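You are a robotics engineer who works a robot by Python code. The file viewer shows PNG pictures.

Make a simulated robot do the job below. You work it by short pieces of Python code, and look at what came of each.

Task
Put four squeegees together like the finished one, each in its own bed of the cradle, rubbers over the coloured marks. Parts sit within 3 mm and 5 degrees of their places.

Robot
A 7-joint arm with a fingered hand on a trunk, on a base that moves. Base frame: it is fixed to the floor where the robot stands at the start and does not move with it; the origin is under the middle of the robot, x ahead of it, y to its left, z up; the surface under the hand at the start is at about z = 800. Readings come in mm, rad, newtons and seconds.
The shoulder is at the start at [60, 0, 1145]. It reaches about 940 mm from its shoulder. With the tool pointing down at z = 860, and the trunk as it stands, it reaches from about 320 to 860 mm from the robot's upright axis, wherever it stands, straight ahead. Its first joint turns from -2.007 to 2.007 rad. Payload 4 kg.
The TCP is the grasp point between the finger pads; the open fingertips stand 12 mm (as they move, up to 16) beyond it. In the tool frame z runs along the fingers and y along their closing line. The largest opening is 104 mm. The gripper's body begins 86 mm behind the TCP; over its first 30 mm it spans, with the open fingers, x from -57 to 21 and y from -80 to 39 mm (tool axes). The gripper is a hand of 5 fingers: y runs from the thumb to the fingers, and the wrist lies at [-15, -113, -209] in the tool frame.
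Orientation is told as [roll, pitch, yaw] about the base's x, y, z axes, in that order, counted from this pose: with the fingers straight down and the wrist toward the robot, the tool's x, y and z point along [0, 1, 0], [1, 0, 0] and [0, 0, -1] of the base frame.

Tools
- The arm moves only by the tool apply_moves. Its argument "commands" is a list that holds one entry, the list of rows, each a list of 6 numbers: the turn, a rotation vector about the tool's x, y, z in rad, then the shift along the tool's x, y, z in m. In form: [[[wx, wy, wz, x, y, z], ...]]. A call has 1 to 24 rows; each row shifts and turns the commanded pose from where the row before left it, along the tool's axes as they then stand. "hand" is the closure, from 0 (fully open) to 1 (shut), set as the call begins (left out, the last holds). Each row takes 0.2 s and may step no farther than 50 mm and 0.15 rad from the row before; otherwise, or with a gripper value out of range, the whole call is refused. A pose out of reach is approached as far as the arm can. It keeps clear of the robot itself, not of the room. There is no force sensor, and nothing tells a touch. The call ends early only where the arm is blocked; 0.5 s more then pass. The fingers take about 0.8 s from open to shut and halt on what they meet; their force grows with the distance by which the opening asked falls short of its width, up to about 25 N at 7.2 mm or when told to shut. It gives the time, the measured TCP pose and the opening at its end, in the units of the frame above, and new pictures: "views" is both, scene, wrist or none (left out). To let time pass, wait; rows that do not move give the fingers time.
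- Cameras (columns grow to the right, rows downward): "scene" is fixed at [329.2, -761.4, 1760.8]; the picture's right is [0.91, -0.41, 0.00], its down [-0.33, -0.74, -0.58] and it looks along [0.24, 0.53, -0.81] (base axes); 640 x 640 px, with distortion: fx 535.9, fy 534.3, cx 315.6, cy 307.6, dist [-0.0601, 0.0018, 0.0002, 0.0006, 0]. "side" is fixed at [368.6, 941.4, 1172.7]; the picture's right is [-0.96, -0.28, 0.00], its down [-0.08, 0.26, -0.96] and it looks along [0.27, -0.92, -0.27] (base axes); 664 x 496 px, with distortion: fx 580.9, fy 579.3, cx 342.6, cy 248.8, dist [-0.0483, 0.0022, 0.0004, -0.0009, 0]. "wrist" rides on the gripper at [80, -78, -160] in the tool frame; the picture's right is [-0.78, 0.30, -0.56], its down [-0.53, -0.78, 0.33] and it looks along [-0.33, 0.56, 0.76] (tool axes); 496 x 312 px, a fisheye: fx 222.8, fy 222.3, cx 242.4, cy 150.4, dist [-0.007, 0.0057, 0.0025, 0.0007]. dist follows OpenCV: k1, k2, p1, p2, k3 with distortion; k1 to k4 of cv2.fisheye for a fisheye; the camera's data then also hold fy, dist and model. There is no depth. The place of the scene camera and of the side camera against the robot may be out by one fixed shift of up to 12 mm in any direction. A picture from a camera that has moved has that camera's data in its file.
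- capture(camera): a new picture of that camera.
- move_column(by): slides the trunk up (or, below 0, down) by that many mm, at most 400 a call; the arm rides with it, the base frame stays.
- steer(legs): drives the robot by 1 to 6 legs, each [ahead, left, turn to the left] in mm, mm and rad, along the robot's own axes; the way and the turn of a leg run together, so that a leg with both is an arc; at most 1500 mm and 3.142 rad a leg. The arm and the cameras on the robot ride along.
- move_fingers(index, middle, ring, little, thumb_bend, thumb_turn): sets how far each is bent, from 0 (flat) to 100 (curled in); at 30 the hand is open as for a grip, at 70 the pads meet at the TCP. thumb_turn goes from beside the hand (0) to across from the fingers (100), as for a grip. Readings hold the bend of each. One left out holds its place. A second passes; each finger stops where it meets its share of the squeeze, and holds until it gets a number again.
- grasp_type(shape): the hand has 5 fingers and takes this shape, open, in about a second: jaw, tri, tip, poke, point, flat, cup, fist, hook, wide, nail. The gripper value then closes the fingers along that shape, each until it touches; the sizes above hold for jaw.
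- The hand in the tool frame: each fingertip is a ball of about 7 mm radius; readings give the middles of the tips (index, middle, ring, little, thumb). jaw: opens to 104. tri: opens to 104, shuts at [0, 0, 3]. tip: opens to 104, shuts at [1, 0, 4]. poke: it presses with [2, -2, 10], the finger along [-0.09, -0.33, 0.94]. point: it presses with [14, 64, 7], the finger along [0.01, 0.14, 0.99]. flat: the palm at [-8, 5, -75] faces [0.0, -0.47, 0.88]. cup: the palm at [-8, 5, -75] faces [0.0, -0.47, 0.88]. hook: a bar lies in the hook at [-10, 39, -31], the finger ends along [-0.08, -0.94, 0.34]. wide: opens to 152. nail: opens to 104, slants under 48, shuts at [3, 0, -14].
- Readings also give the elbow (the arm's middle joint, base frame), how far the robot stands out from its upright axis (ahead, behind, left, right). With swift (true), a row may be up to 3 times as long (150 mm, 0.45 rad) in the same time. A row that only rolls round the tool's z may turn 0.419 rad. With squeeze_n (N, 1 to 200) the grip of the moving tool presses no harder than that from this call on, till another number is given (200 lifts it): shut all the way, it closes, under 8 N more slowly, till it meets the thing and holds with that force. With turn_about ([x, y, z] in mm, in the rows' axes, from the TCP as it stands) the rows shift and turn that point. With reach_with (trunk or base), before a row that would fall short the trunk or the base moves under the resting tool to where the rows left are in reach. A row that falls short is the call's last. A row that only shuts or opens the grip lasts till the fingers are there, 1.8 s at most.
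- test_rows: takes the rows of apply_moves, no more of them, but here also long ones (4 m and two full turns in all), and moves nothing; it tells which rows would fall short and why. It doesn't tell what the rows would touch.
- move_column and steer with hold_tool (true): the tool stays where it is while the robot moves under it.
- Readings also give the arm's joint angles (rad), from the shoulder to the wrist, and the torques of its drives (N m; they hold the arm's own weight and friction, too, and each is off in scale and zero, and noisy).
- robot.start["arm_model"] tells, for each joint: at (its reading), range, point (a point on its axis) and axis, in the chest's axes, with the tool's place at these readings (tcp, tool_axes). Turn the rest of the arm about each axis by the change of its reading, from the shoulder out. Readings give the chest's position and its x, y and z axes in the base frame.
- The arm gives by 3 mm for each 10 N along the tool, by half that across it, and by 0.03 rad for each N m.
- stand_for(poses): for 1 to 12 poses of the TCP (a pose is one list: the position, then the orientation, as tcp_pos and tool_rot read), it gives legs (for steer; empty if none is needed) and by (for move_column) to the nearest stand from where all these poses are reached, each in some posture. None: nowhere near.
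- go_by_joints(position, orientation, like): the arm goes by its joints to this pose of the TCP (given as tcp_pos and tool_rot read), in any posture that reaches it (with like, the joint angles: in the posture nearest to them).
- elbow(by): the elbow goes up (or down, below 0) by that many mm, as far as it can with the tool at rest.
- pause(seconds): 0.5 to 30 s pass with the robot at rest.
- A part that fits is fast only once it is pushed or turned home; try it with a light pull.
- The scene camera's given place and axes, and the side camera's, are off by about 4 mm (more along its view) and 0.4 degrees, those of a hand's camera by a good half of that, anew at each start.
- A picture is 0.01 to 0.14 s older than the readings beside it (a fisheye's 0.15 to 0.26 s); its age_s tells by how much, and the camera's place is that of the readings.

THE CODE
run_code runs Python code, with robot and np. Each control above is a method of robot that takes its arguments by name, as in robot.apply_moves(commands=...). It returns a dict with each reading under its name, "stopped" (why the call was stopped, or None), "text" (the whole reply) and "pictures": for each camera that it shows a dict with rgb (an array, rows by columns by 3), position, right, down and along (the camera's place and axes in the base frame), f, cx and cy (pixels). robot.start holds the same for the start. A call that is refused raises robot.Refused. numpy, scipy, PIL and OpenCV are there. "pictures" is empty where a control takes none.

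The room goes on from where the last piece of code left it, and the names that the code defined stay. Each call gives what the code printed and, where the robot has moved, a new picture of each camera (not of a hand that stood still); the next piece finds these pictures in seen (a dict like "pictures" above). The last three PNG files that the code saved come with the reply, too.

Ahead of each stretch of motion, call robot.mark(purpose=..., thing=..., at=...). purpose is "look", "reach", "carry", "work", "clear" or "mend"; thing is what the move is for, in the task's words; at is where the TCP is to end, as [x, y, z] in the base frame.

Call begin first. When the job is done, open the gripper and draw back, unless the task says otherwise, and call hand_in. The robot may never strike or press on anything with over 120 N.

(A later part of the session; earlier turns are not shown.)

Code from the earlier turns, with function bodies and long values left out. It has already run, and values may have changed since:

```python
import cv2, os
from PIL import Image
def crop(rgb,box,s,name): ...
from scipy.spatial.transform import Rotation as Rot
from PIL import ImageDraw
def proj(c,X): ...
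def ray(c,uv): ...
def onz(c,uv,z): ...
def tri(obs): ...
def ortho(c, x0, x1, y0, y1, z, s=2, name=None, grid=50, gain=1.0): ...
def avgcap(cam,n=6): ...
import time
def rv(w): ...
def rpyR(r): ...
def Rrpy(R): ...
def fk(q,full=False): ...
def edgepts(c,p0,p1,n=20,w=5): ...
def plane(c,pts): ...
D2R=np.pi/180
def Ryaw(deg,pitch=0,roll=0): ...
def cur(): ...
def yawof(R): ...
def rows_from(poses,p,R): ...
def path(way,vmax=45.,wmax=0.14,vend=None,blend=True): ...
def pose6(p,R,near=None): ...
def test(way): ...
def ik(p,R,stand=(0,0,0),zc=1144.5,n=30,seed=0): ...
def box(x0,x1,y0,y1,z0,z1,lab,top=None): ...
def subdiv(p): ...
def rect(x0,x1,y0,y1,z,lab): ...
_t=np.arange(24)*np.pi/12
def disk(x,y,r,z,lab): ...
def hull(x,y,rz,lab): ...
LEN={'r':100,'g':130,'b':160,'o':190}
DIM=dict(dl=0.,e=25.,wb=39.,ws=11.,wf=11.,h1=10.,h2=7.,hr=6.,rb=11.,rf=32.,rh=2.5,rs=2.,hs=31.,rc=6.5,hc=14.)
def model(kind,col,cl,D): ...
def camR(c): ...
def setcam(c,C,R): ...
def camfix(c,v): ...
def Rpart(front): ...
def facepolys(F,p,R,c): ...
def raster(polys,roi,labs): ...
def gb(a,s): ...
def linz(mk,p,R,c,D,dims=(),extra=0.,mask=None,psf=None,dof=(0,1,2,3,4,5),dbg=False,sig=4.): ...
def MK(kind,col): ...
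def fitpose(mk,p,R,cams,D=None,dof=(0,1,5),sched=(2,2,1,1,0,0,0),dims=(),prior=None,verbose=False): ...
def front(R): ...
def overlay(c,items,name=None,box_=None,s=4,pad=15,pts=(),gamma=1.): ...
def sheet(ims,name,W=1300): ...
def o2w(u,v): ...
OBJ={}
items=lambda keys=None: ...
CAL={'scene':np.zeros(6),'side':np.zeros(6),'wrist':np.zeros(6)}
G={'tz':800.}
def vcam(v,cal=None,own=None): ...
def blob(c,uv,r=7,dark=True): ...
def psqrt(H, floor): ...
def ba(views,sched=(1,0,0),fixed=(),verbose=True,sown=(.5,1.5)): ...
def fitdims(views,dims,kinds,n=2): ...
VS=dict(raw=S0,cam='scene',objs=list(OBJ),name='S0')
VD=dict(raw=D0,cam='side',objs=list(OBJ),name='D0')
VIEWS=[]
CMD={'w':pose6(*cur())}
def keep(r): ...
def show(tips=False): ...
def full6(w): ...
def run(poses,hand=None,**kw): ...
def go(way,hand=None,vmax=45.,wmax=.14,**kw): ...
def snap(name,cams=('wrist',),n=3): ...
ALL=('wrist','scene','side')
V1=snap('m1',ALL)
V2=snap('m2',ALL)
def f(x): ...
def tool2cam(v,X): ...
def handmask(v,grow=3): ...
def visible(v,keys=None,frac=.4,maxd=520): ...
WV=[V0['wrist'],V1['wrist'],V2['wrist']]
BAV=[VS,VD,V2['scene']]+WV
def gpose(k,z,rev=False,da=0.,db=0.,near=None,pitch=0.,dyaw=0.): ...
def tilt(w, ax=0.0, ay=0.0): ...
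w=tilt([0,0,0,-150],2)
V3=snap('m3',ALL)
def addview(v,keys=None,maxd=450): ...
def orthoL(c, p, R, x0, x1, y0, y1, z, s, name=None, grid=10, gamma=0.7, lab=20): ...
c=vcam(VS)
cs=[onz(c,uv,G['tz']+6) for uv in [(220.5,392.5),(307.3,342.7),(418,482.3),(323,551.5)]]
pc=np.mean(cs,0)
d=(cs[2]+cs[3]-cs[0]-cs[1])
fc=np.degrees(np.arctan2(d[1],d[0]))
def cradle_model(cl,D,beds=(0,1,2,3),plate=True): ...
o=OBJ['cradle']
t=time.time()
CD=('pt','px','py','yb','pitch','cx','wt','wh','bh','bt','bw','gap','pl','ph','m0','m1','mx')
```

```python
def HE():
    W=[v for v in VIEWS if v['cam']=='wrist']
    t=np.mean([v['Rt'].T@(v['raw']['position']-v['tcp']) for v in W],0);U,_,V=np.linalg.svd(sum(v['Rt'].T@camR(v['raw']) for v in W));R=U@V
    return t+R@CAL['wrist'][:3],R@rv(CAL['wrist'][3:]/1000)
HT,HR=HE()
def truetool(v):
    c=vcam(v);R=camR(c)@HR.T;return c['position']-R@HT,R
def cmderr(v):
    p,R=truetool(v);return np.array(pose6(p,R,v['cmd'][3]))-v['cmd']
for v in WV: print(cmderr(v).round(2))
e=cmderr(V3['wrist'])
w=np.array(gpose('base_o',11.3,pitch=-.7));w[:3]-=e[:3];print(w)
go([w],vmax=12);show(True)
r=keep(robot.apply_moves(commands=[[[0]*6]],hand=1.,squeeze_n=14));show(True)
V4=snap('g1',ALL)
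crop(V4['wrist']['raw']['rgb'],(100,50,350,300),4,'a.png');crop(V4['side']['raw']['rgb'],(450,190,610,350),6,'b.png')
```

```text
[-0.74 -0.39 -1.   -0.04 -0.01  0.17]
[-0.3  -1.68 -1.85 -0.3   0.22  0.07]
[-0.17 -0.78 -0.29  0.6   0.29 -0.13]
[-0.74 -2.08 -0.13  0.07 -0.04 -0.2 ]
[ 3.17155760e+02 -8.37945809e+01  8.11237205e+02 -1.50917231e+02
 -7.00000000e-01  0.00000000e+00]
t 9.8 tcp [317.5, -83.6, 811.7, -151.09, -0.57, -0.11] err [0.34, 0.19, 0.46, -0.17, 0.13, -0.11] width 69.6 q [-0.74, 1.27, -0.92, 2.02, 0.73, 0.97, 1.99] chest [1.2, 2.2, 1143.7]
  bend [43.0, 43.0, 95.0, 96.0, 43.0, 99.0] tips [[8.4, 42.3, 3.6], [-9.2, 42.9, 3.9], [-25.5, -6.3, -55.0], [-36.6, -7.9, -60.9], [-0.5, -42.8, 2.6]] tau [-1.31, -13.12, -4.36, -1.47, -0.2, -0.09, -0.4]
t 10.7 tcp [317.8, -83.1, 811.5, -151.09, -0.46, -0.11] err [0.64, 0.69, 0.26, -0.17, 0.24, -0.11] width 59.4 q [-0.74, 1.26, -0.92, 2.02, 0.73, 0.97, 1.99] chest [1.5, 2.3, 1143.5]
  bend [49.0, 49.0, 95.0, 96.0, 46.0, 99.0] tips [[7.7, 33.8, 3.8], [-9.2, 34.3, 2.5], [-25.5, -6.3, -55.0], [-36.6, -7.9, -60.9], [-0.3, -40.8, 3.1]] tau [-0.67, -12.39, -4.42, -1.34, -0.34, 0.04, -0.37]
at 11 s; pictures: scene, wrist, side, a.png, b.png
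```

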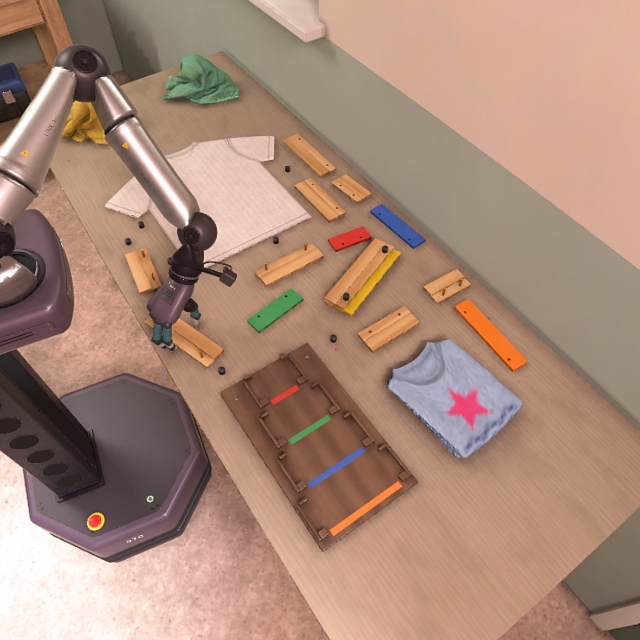

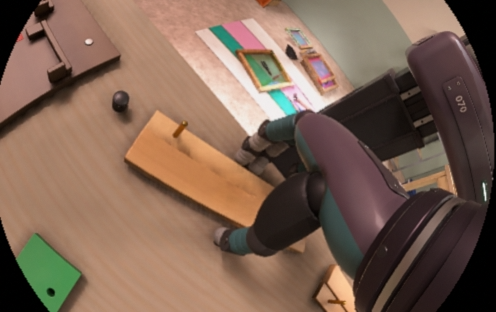

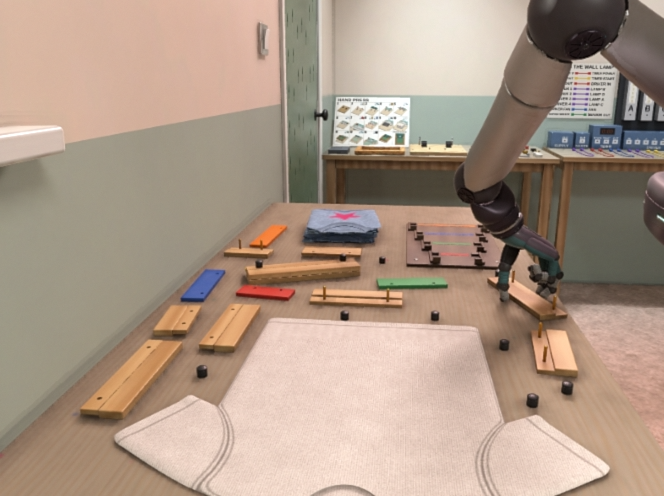

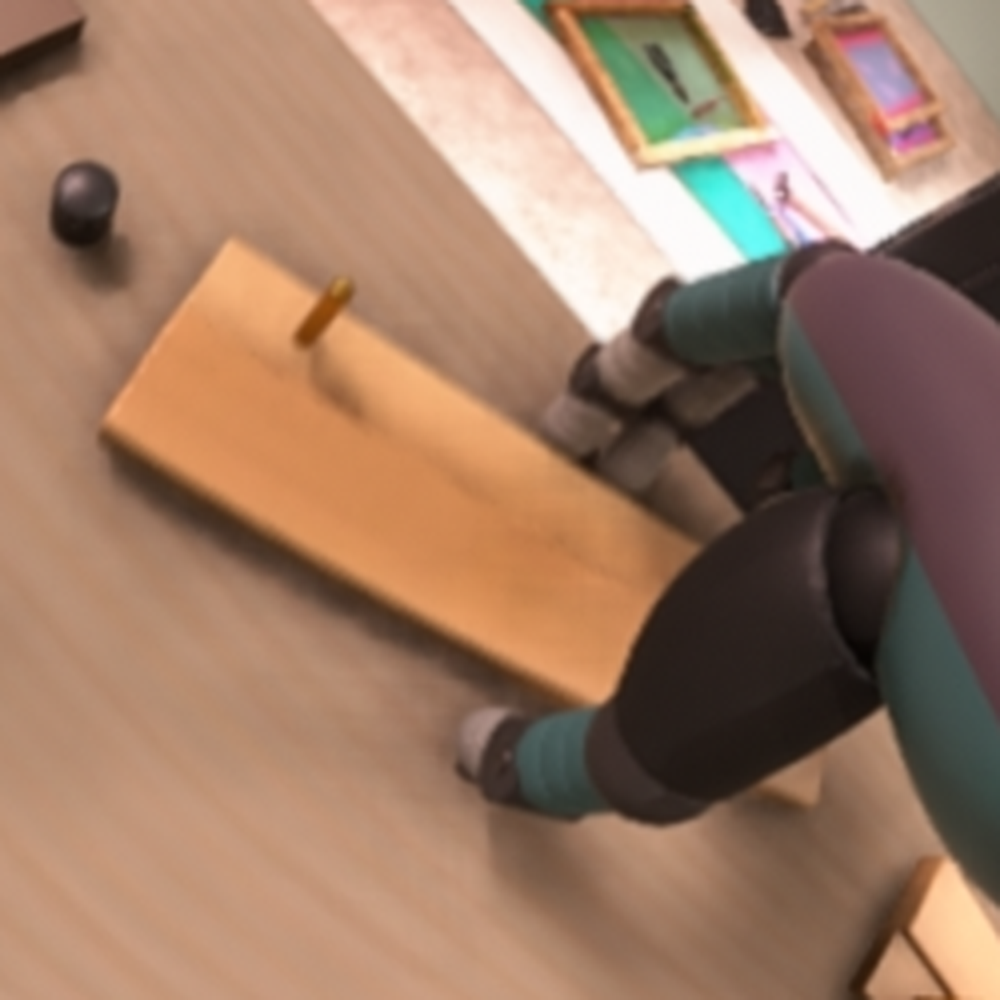

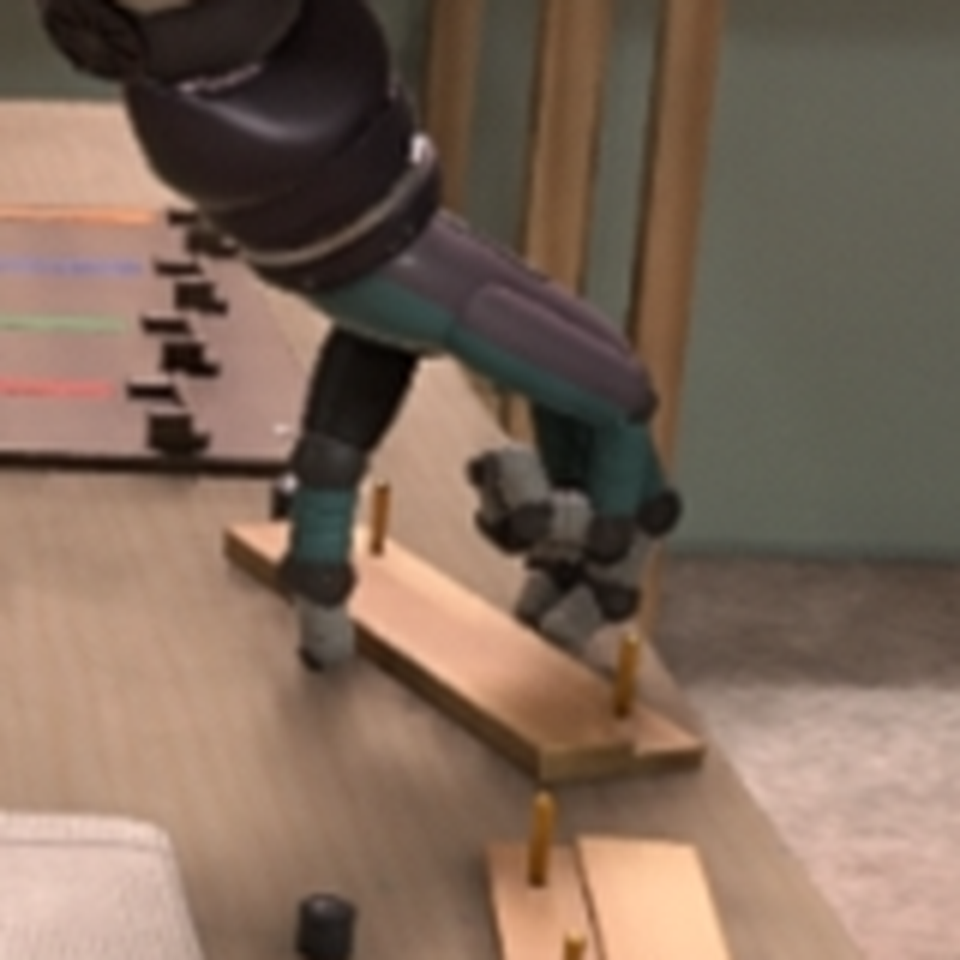

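```python
def dmove(d=(0,0,0),dyaw=0.,hand=None,vmax=10,**kw):
    w=np.array(CMD['w']);R=rv([0,0,dyaw*D2R])@Ryaw(*w[3:]);return go([pose6(w[:3]+d,R,w[3])],hand=hand,vmax=vmax,**kw)
def grip(h,n=1,**kw): return keep(robot.apply_moves(commands=[[[0]*6]*n],hand=float(h),**kw))
run([(np.array(CMD['w'][:3])+[0,0,1.6],Ryaw(*CMD['w'][3:]))]*3,hand=1.);show(True)
V5=snap('g2',ALL)
crop(V5['wrist']['raw']['rgb'],(100,50,350,300),4,'a.png');crop(V5['side']['raw']['rgb'],(450,190,610,350),6,'b.png')
```

```text
t 12.3 tcp [316.7, -83.0, 812.3, -151.15, -0.69, -0.11] err [-0.46, 0.79, -0.54, -0.23, 0.01, -0.11] width 43.7 q [-0.75, 1.27, -0.92, 2.02, 0.72, 0.98, 2.0] chest [1.5, 2.3, 1143.5]
  bend [59.0, 59.0, 97.0, 98.0, 50.0, 100.0] tips [[8.4, 22.1, 3.6], [-8.5, 20.8, 3.0], [-25.1, -7.1, -57.8], [-35.9, -8.5, -63.8], [0.1, -40.1, 2.8]] tau [-0.42, -13.31, -5.68, -1.05, -0.56, 0.07, -0.39]
at 12 s; pictures: scene, wrist, side, a.png, b.png
```

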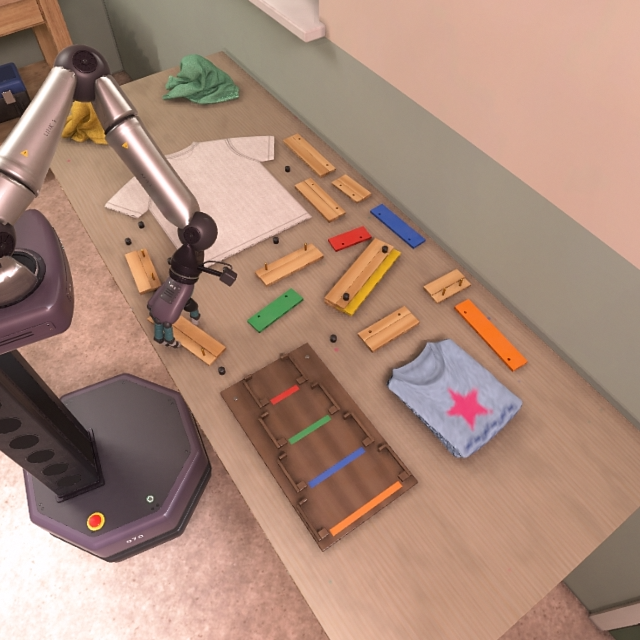

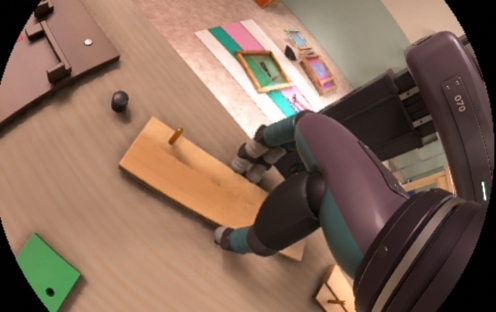

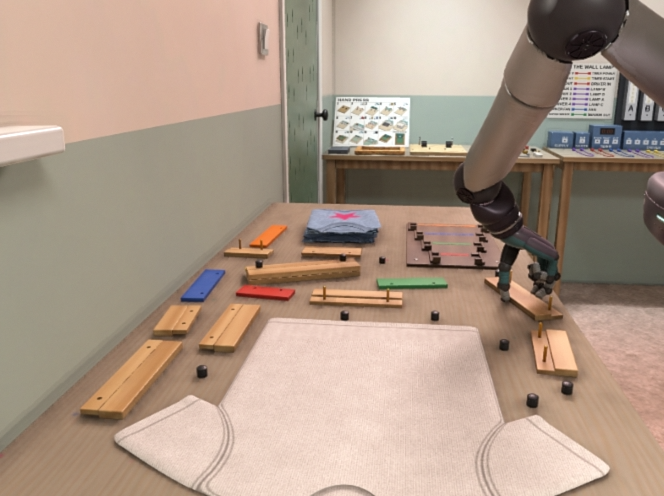

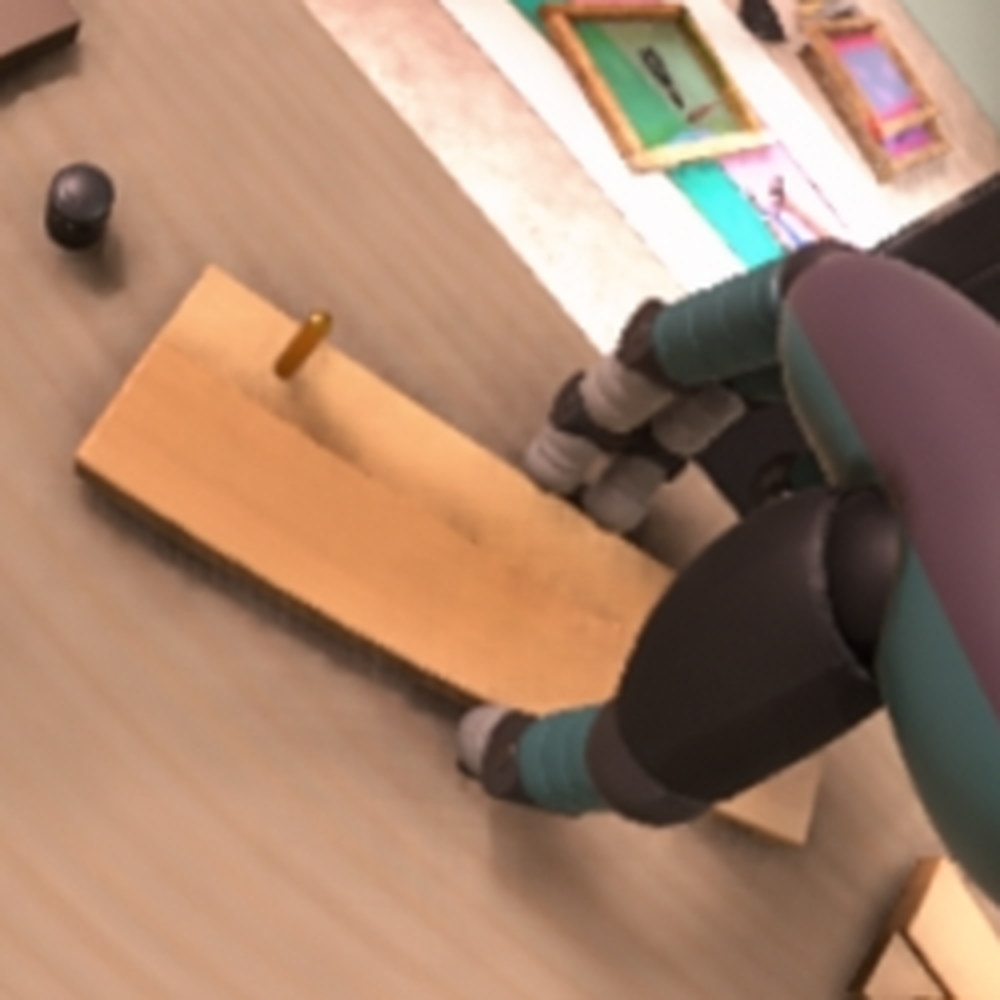

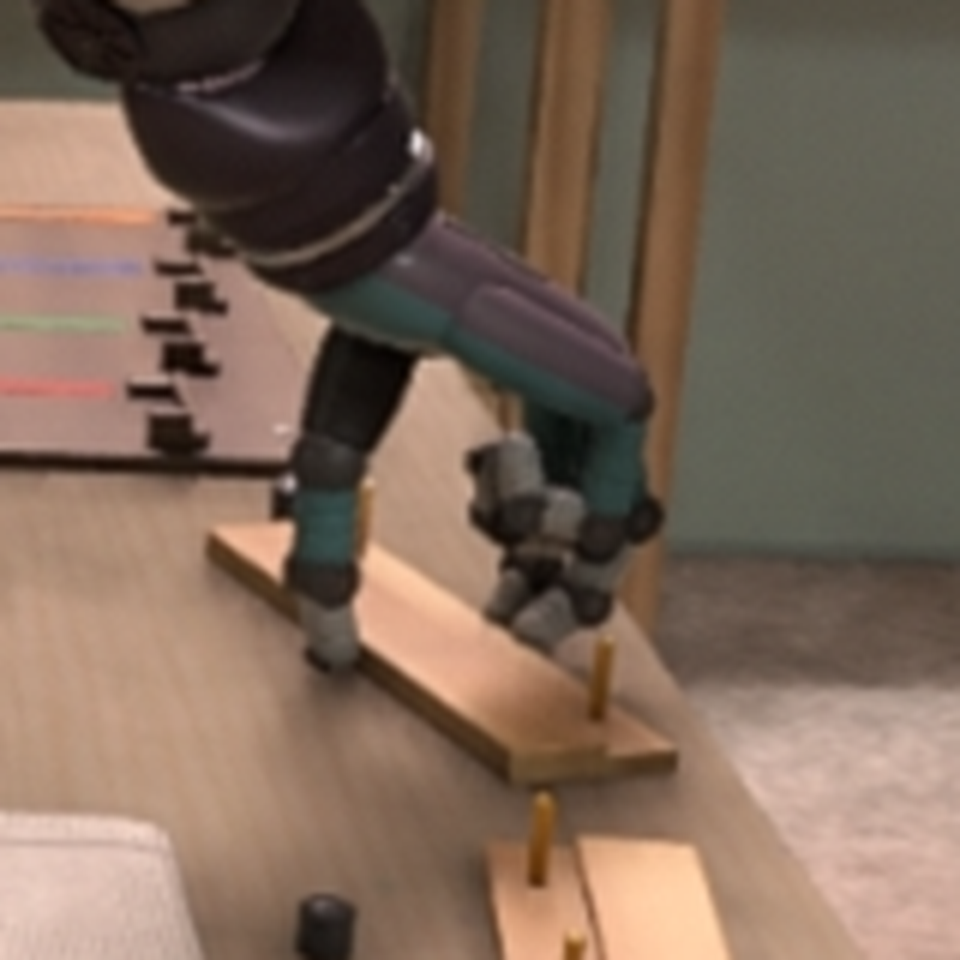

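```python
def bedpose(col):
    o=OBJ['cradle'];i='rgbo'.index(col)
    y=DIM['yb']+i*DIM['pitch']+DIM['gap']/2+(DIM['wb']-DIM['wf'])/2
    return o['p']+o['R']@[0,y,0],o['R']
def locate(v,keys=None,sched=(1,0,0),sown=(.8,4.),verbose=True,maxd=450):
    """camera pose of one wrist view against the known, resting things"""
    v['mask']=handmask(v) if 'mask' not in v else v['mask']
    v['objs']=visible(v,keys if keys is not None else [k for k,o in OBJ.items() if not o.get('old') and not o.get('held')],maxd=maxd)
    pr=1/np.array([sown[0]]*3+[sown[1]]*3)**2
    for ex in sched:
        c=vcam(v);H=np.diag(pr);g=-pr*v['own'];M=[]
        for k in v['objs']:
            o=OBJ[k];r=linz(o['mk'],o['p'],o['R'],c,DIM,(),ex,v['mask'])
            if r is None: continue
            d=np.linalg.solve(r[0]+np.eye(6)*1e-2,r[1])*1.1;L=psqrt(r[0],np.array([.2,.2,.15,.2,.2,.2])*o.get('unc',1))
            a=o['p']-v['tcp'];J=np.zeros((6,6));J[:3,:3]=-np.eye(3);J[:3,3:]=np.array([[0,-a[2],a[1]],[a[2],0,-a[0]],[-a[1],a[0],0]])/1000;J[3:,3:]=-np.eye(3)/10
            M.append((k,L@J,L@d))
        w=np.ones(len(M))
        for it in range(4):
            Ht=H+sum(wi*A.T@A for wi,(k,A,b) in zip(w,M));dx=np.linalg.solve(Ht,g+sum(wi*A.T@b for wi,(k,A,b) in zip(w,M)))
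            es=[np.linalg.norm(A@dx-b) for k,A,b in M];w=1/(1+np.array(es)**2/16)
        v['own']=v['own']+dx
    if verbose: print('locate',v['name'],v['own'].round(2),'sd',np.sqrt(np.diag(np.linalg.inv(Ht))).round(1),{k:round(float(e),1) for (k,_,_),e in zip(M,es)},'cmderr',cmderr(v).round(2))
def tilts(R): return np.degrees([R[2,0],R[2,1]]).round(2)
def rel(v,p,R):
    t,Rt=truetool(v);return Rt.T@(p-t),Rt.T@R
def absol(v,h):
    t,Rt=truetool(v);return t+Rt@h[0],Rt@h[1]
def polymask(c,mk,p,R,grow=3):
    m=np.zeros(c['rgb'].shape[:2],np.uint8)
    for u,l in facepolys(mk(R.T@(c['position']-p),DIM),p,R,c): cv2.fillPoly(m,[u.round().astype(np.int32)],1)
    return cv2.dilate(m,np.ones((2*grow+1,2*grow+1)))>0
v=V5['wrist'];locate(v,['cradle','cap_7','rub_g','base_g'])
o=OBJ['base_o'];p,R,_,sd=fitpose(o['mk'],o['p']-o['R'][:,1]*10,o['R'],[(vcam(v),v['mask']),vcam(V5['side'])]);H0=rel(v,p,R);print(H0[0].round(2),Rot.from_matrix(H0[1]@np.diag([-1,1,-1.])).as_rotvec(degrees=True).round(2))
print('tool height',truetool(v)[0][2]-G['tz'])
v4=V4['wrist'];locate(v4,['cradle','cap_7','rub_g','base_g']);print('tool height g1',truetool(v4)[0][2]-G['tz'])
OBJ['base_o0b']=dict(OBJ['base_o'],old=True)
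for u in BAV: u['objs']=['base_o0b' if k=='base_o' else k for k in u['objs']]
o['held']=True
bp,bR=bedpose('o')
robot.mark(purpose='carry',thing='base half of the orange squeegee',at=[float(x) for x in bp+[0,0,12]])
w=CMD['w'];go([[w[0],w[1],835]+w[3:],[w[0]+15,w[1]-20,862,w[3]+4]+w[4:]],vmax=25);show(True)
V6=snap('l1',ALL);v=V6['wrist']
p,R=absol(v,H0);v['mask']=handmask(v)|polymask(vcam(v),o['mk'],p,R,5);locate(v)
p,R=absol(v,H0);p,R,_,sd=fitpose(o['mk'],p,R,[(vcam(v),handmask(v)),vcam(V6['side'])],dof=range(6),prior=[2,2,2,5,5,5]);H1=rel(v,p,R);print(H1[0].round(2),Rot.from_matrix(H1[1]@np.diag([-1,1,-1.])).as_rotvec(degrees=True).round(2),sd.round(2))
sheet([overlay(vcam(V6[k]),[(o['mk'],p,R)],s=s) for k,s in (('wrist',4),('side',5),('scene',4))],'a.png')
```

```text
locate g2wr [-1.56 -0.16 -1.78 -1.74  5.99 -3.36] sd [0.2 0.2 0.3 1.6 2.6 1.3] {'base_g': 1.8, 'cap_7': 5.0} cmderr [-1.55 -1.89 -2.24 -0.29 -0.39 -0.27]
[ 0.23  4.63 10.88] [1.09 0.26 0.6 ]
tool height 10.795483464348763
locate g1wr [ 1.13 -0.16 -1.51  1.86 -1.78 -4.22] sd [0.2 0.3 0.4 2.2 3.  1.5] {'base_g': 3.9, 'cap_7': 5.1} cmderr [-0.84 -3.03  0.46 -0.47  0.14 -0.09]
tool height g1 11.897430188192516
t 13.8 tcp [332.7, -104.5, 860.9, -147.08, -0.46, -0.17] err [0.54, -0.71, -1.1, -0.16, 0.24, -0.17] width 38.1 q [-0.75, 1.17, -1.02, 2.03, 0.61, 1.01, 1.92] chest [1.7, 2.1, 1143.5]
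  bend [61.0, 59.0, 100.0, 100.0, 51.0, 100.0] tips [[7.8, 19.1, 3.7], [-10.3, 21.1, 3.5], [-25.2, -3.8, -66.0], [-37.2, -5.6, -69.4], [-0.6, -36.8, 3.8]] tau [-0.61, -12.82, -6.64, -2.09, -0.84, 0.08, -0.33]
locate l1wr [ 0.15 -0.2  -0.48  2.31  5.27 -3.82] sd [0.2 0.2 0.4 2.1 2.  1. ] {'rub_g': 1.9, 'base_g': 1.6} cmderr [-0.56 -1.74 -2.76 -0.37  0.05 -0.48]
[-0.    7.05 14.78] [6.69 0.89 0.54] [0.04 0.04 0.06 0.1  0.14 0.06]
at 14 s; pictures: scene, wrist, side, a.png
```

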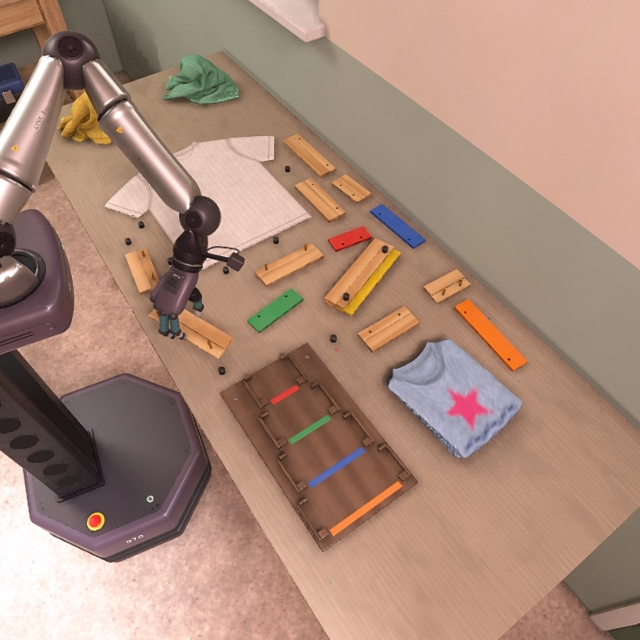

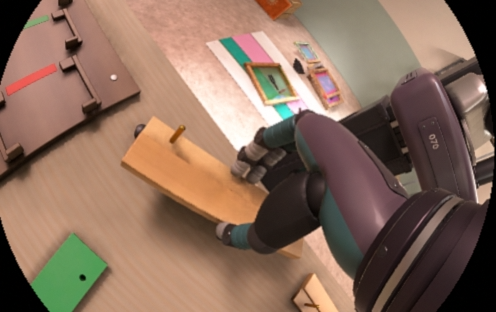

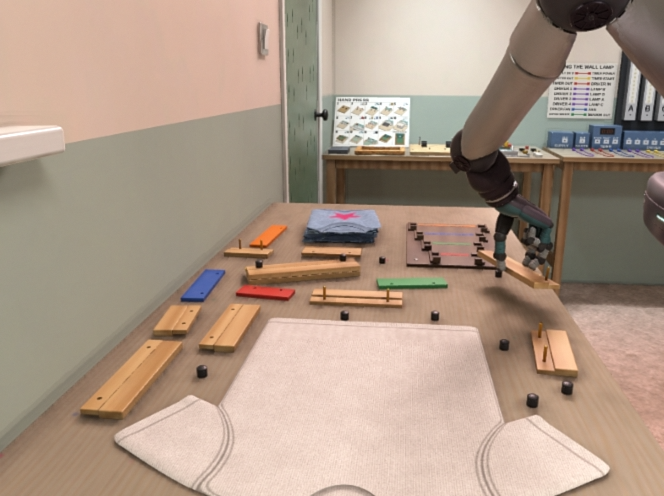

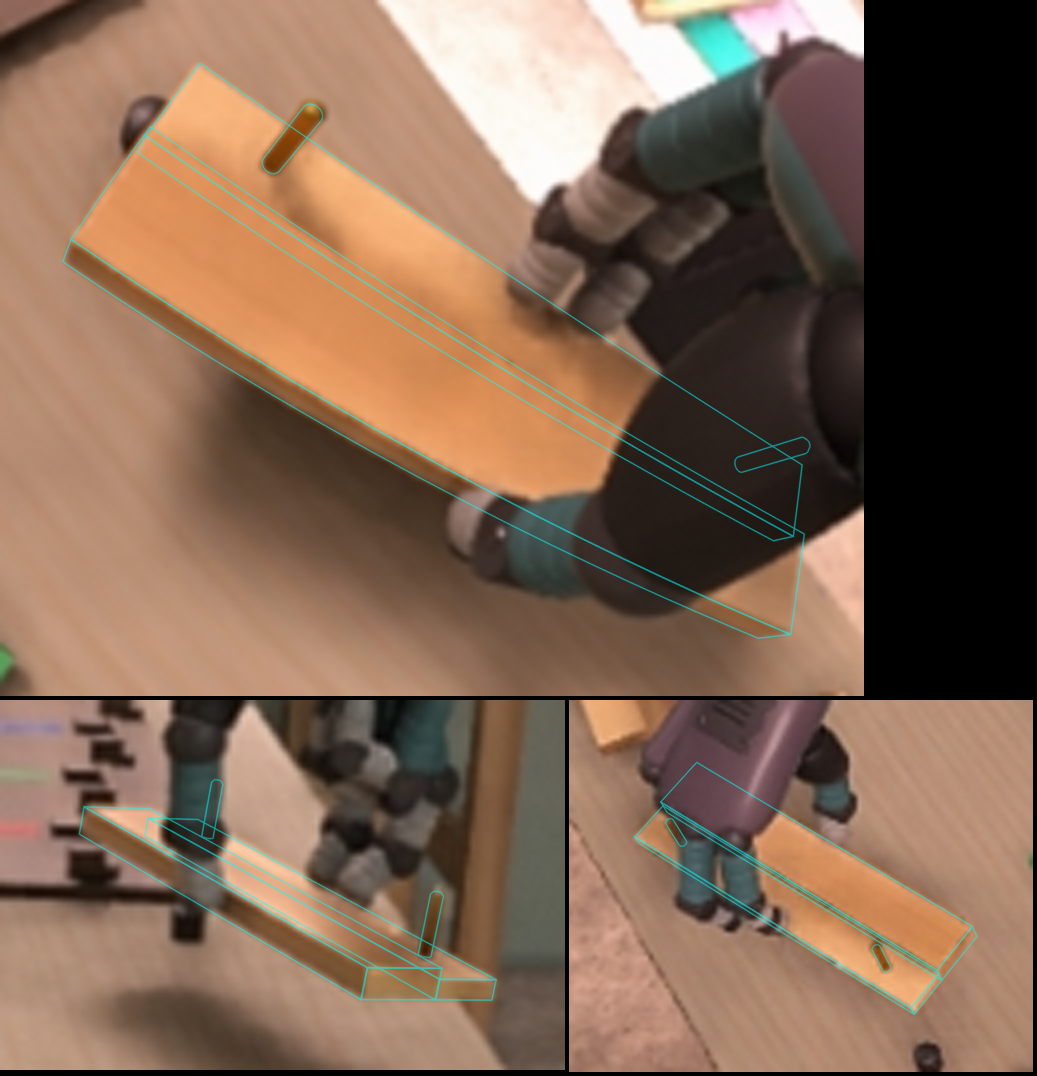

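```python
def visible(v,keys=None,frac=.4,maxd=520):
    c=vcam(v);out=[];H_,W_=c['rgb'].shape[:2]
    for k,o in OBJ.items():
        if keys is not None and k not in keys: continue
        X=np.vstack([f[0] for f in o['mk'](np.zeros(3),DIM)])@o['R'].T+o['p']
        if np.linalg.norm(o['p']-c['position'])>maxd or ((X-c['position'])@c['along']).min()<-60: continue
        u=proj(c,X).round().astype(int);ok=(u[:,0]>2)&(u[:,0]<W_-2)&(u[:,1]>2)&(u[:,1]<H_-2)
        ok[ok]=~v['mask'][u[ok,1],u[ok,0]]
        if ok.mean()>(.95 if k.startswith('cap') else .08 if k=='cradle' else frac): out.append(k)
    return out
for V in (V3,V4,V5,V6):
    v=V['wrist'];locate(v,['cradle','rub_g','base_g']+(['cap_7'] if V is not V6 else []));print('   tool height',(truetool(v)[0][2]-G['tz']).round(2),'read',v['tcp'][2])
def circ(v,w,box_,s):
    c=vcam(v);t,R=truetool(w);im=overlay(c,[],box_=box_,s=s,gamma=.7)
    for tip in w['tips'][[0,1,4]]:
        X=t+R@tip;d=X-c['position'];d/=np.linalg.norm(d);a=np.cross(d,[0,0,1]);a/=np.linalg.norm(a);b=np.cross(d,a)
        u=proj(c,X+7*(np.cos(_t)[:,None]*a+np.sin(_t)[:,None]*b))
        for q in ((u-box_[:2]+.5)*s-.5).round().astype(int): cv2.circle(im,(int(q[0]),int(q[1])),1,(0,255,255),-1)
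    return im
sheet([circ(V['side'],V['wrist'],b,9) for V,b in ((V3,(490,250,570,310)),(V4,(490,255,570,315)),(V5,(490,255,570,315)),(V6,(485,230,565,290)))],'a.png',W=1500)
sheet([circ(V['wrist'],V['wrist'],(200,120,290,260),7) for V in (V3,V6)],'b.png',W=1500)
```

```text
locate m3wr [-0.05 -1.19  0.78  6.06  5.41 -5.24] sd [0.2 0.2 0.2 0.9 1.9 0.6] {'base_g': 2.5, 'cap_7': 5.0, 'cradle': 2.8} cmderr [-0.51 -3.11 -0.7  -0.08  0.03 -0.56]
   tool height 24.82 read 823.8
locate g1wr [ 0.96  0.37 -1.55 -1.51  4.12 -3.15] sd [0.2 0.2 0.2 0.9 1.8 0.6] {'base_g': 1.7, 'cap_7': 3.8, 'cradle': 2.3} cmderr [-0.99 -2.5   0.45 -0.41 -0.25 -0.09]
   tool height 11.89 read 811.5
locate g2wr [-1.21 -0.67 -1.52 -0.93  2.84 -3.96] sd [0.2 0.2 0.2 0.8 1.6 0.6] {'base_g': 1.6, 'cap_7': 4.8, 'cradle': 1.9} cmderr [-1.21 -2.4  -1.99 -0.32 -0.21 -0.22]
   tool height 11.05 read 812.3
locate l1wr [ 0.38 -0.6  -0.64  4.63  7.19 -4.06] sd [0.2 0.2 0.2 0.8 1.5 0.6] {'rub_g': 2.3, 'base_g': 1.4, 'cradle': 3.3} cmderr [-0.33 -2.13 -2.92 -0.38  0.03 -0.65]
   tool height 59.28 read 860.9
at 14 s; pictures: a.png, b.png
```

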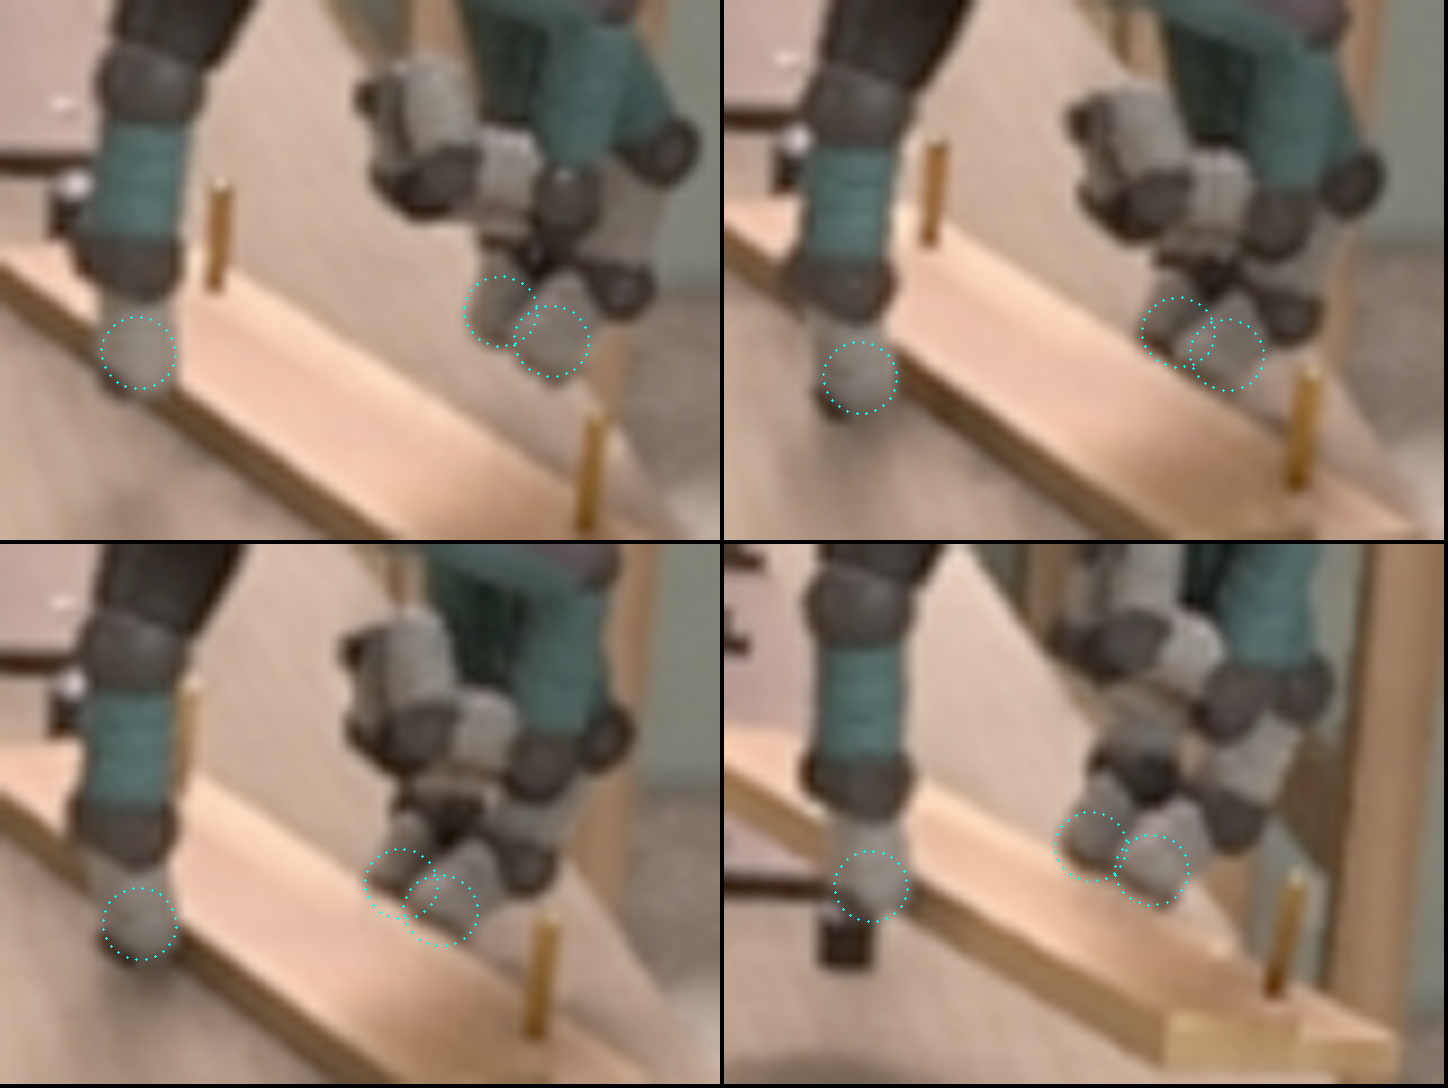

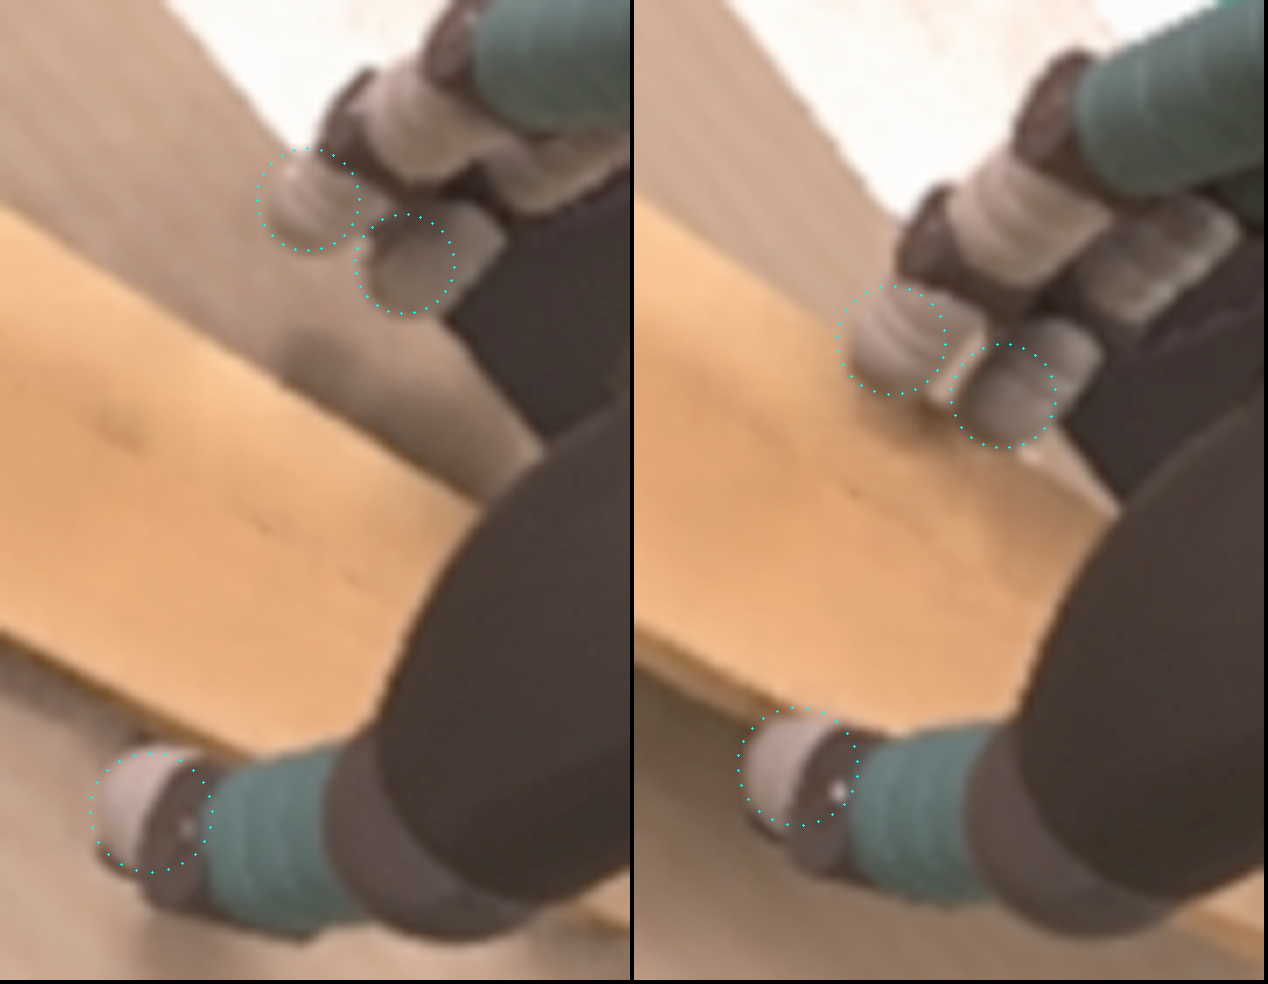

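```python
def toolfor(h,p,R,near=None):
    Rt=R@h[1].T;return np.array(pose6(p-Rt@h[0],Rt,CMD['w'][3] if near is None else near))
def hprint(h,rev=False): return h[0].round(2),Rot.from_matrix(h[1]@np.diag([1,-1,-1.] if rev else [-1,1,-1.])).as_rotvec(degrees=True).round(2)
def measure(V,k,h,cams=('side','scene'),prior=(1.5,1.5,1.5,4,4,4),sched=(1,1,0,0,0),keys=None,draw='a.png',extra=()):
    o=OBJ[k];v=V['wrist'];hm=handmask(v)
    p,R=absol(v,h);v['mask']=hm|polymask(vcam(v),o['mk'],p,R,5);locate(v,keys)
    p,R=absol(v,h);cs=[(vcam(v),hm)]+[(vcam(V[c]),armmask(vcam(V[c]),v)) for c in cams]
    p,R,_,sd=fitpose(o['mk'],p,R,cs,dof=range(6),prior=prior,sched=sched);h=rel(v,p,R)
    if draw:
        it=[(o['mk'],p,R)];bg=items(['cradle']+list(extra))
        def bx(c,pad):
            U=np.vstack([u for u,l in facepolys(o['mk'](np.zeros(3),DIM),p,R,c)]);H_,W_=c['rgb'].shape[:2]
            return (max(int(U[:,0].min())-pad,0),max(int(U[:,1].min())-pad,0),min(int(U[:,0].max())+pad,W_),min(int(U[:,1].max())+pad,H_))
        sheet([overlay(vcam(V[c]),it,box_=bx(vcam(V[c]),pad),s=s,gamma=.8) for c,s,pad in (('wrist',4,30),('scene',4,15),('side',6,15))],draw,W=1400)
    return h,p,R
def armmask(c,v):
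    t,R=truetool(v);m=np.zeros(c['rgb'].shape[:2],np.uint8);T=v['tips']
    segs=[(T[0],T[0]+[0,16,-25],8),(T[1],T[1]+[0,20,-20],8),(T[0]+[0,16,-25],(10,32,-75),9),(T[1]+[0,20,-20],(-10,36,-75),10),(T[4],(0,-48,-45),9),((0,-48,-45),(0,-35,-100),18),
          ((5,25,-80),(0,-50,-135),19),((-35,22,-80),(-30,-50,-135),21),((-28,25,-50),(-28,-5,-58),12),((-42,20,-55),(-38,-5,-62),12),((-15,-55,-135),(-15,-113,-209),36),((0,-80,-165),(80,-78,-160),10),((80,-78,-160),(90,-90,-180),22)]
    for a,b,r in segs:
        X=t+np.array([a,b],float)@R.T;u=proj(c,X).round().astype(int);px=r*c['f']/np.linalg.norm(X[0]-c['position'])
        cv2.line(m,tuple(map(int,u[0])),tuple(map(int,u[1])),1,int(2*px+2))
    return m>0
def inbed(col,p,R):
    bp,bR=bedpose(col);return (bR.T@(p-bp)).round(2),Rot.from_matrix(bR.T@R).as_rotvec(degrees=True).round(2)
H=H1;bp,bR=bedpose('o');w=toolfor(H,bp+[0,0,21],bR);w[:3]-=[-.5,-1.5,-1.5];print(w)
w1=w.copy();w1[2]+=14;w1[1]+=25;w1[0]-=10
go([w1,w],vmax=35,wmax=.1);show(True)
V7=snap('h1',ALL);H,p,R=measure(V7,'base_o',H,cams=('scene',));print(hprint(H),inbed('o',p,R))
```

```text
[ 504.94981466 -531.91250986  842.47331207  -79.33049591   -6.68114744
   -0.92096149]
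t 18.0 tcp [504.9, -531.5, 839.2, -79.3, -6.47, -0.86] err [-0.05, 0.41, -3.27, 0.03, 0.21, 0.06] width 37.9 q [0.42, 1.28, -0.67, 1.19, 0.21, 0.23, 0.73] chest [1.9, -0.7, 1144.4]
  bend [61.0, 59.0, 100.0, 100.0, 51.0, 100.0] tips [[8.5, 18.8, 4.3], [-8.6, 20.8, 3.7], [-25.2, -3.8, -66.0], [-37.2, -5.6, -69.4], [-0.6, -36.8, 3.8]] tau [-1.39, -21.75, -6.66, -6.5, -0.24, -0.94, -0.27]
locate h1wr [ 1.05 -1.49  0.53  2.39  2.27  3.91] sd [0.3 0.2 0.3 2.  1.9 1.8] {'cradle': 1.2} cmderr [ 0.35 -0.48 -1.82  0.3   0.49 -0.14]
(array([ 0.46,  7.64, 16.87]), array([ 6.38, -0.33, -0.2 ])) (array([-1.46, -0.16, 18.58]), array([-0.18, -1.39,  0.96]))
at 18 s; pictures: scene, wrist, side, a.png
```

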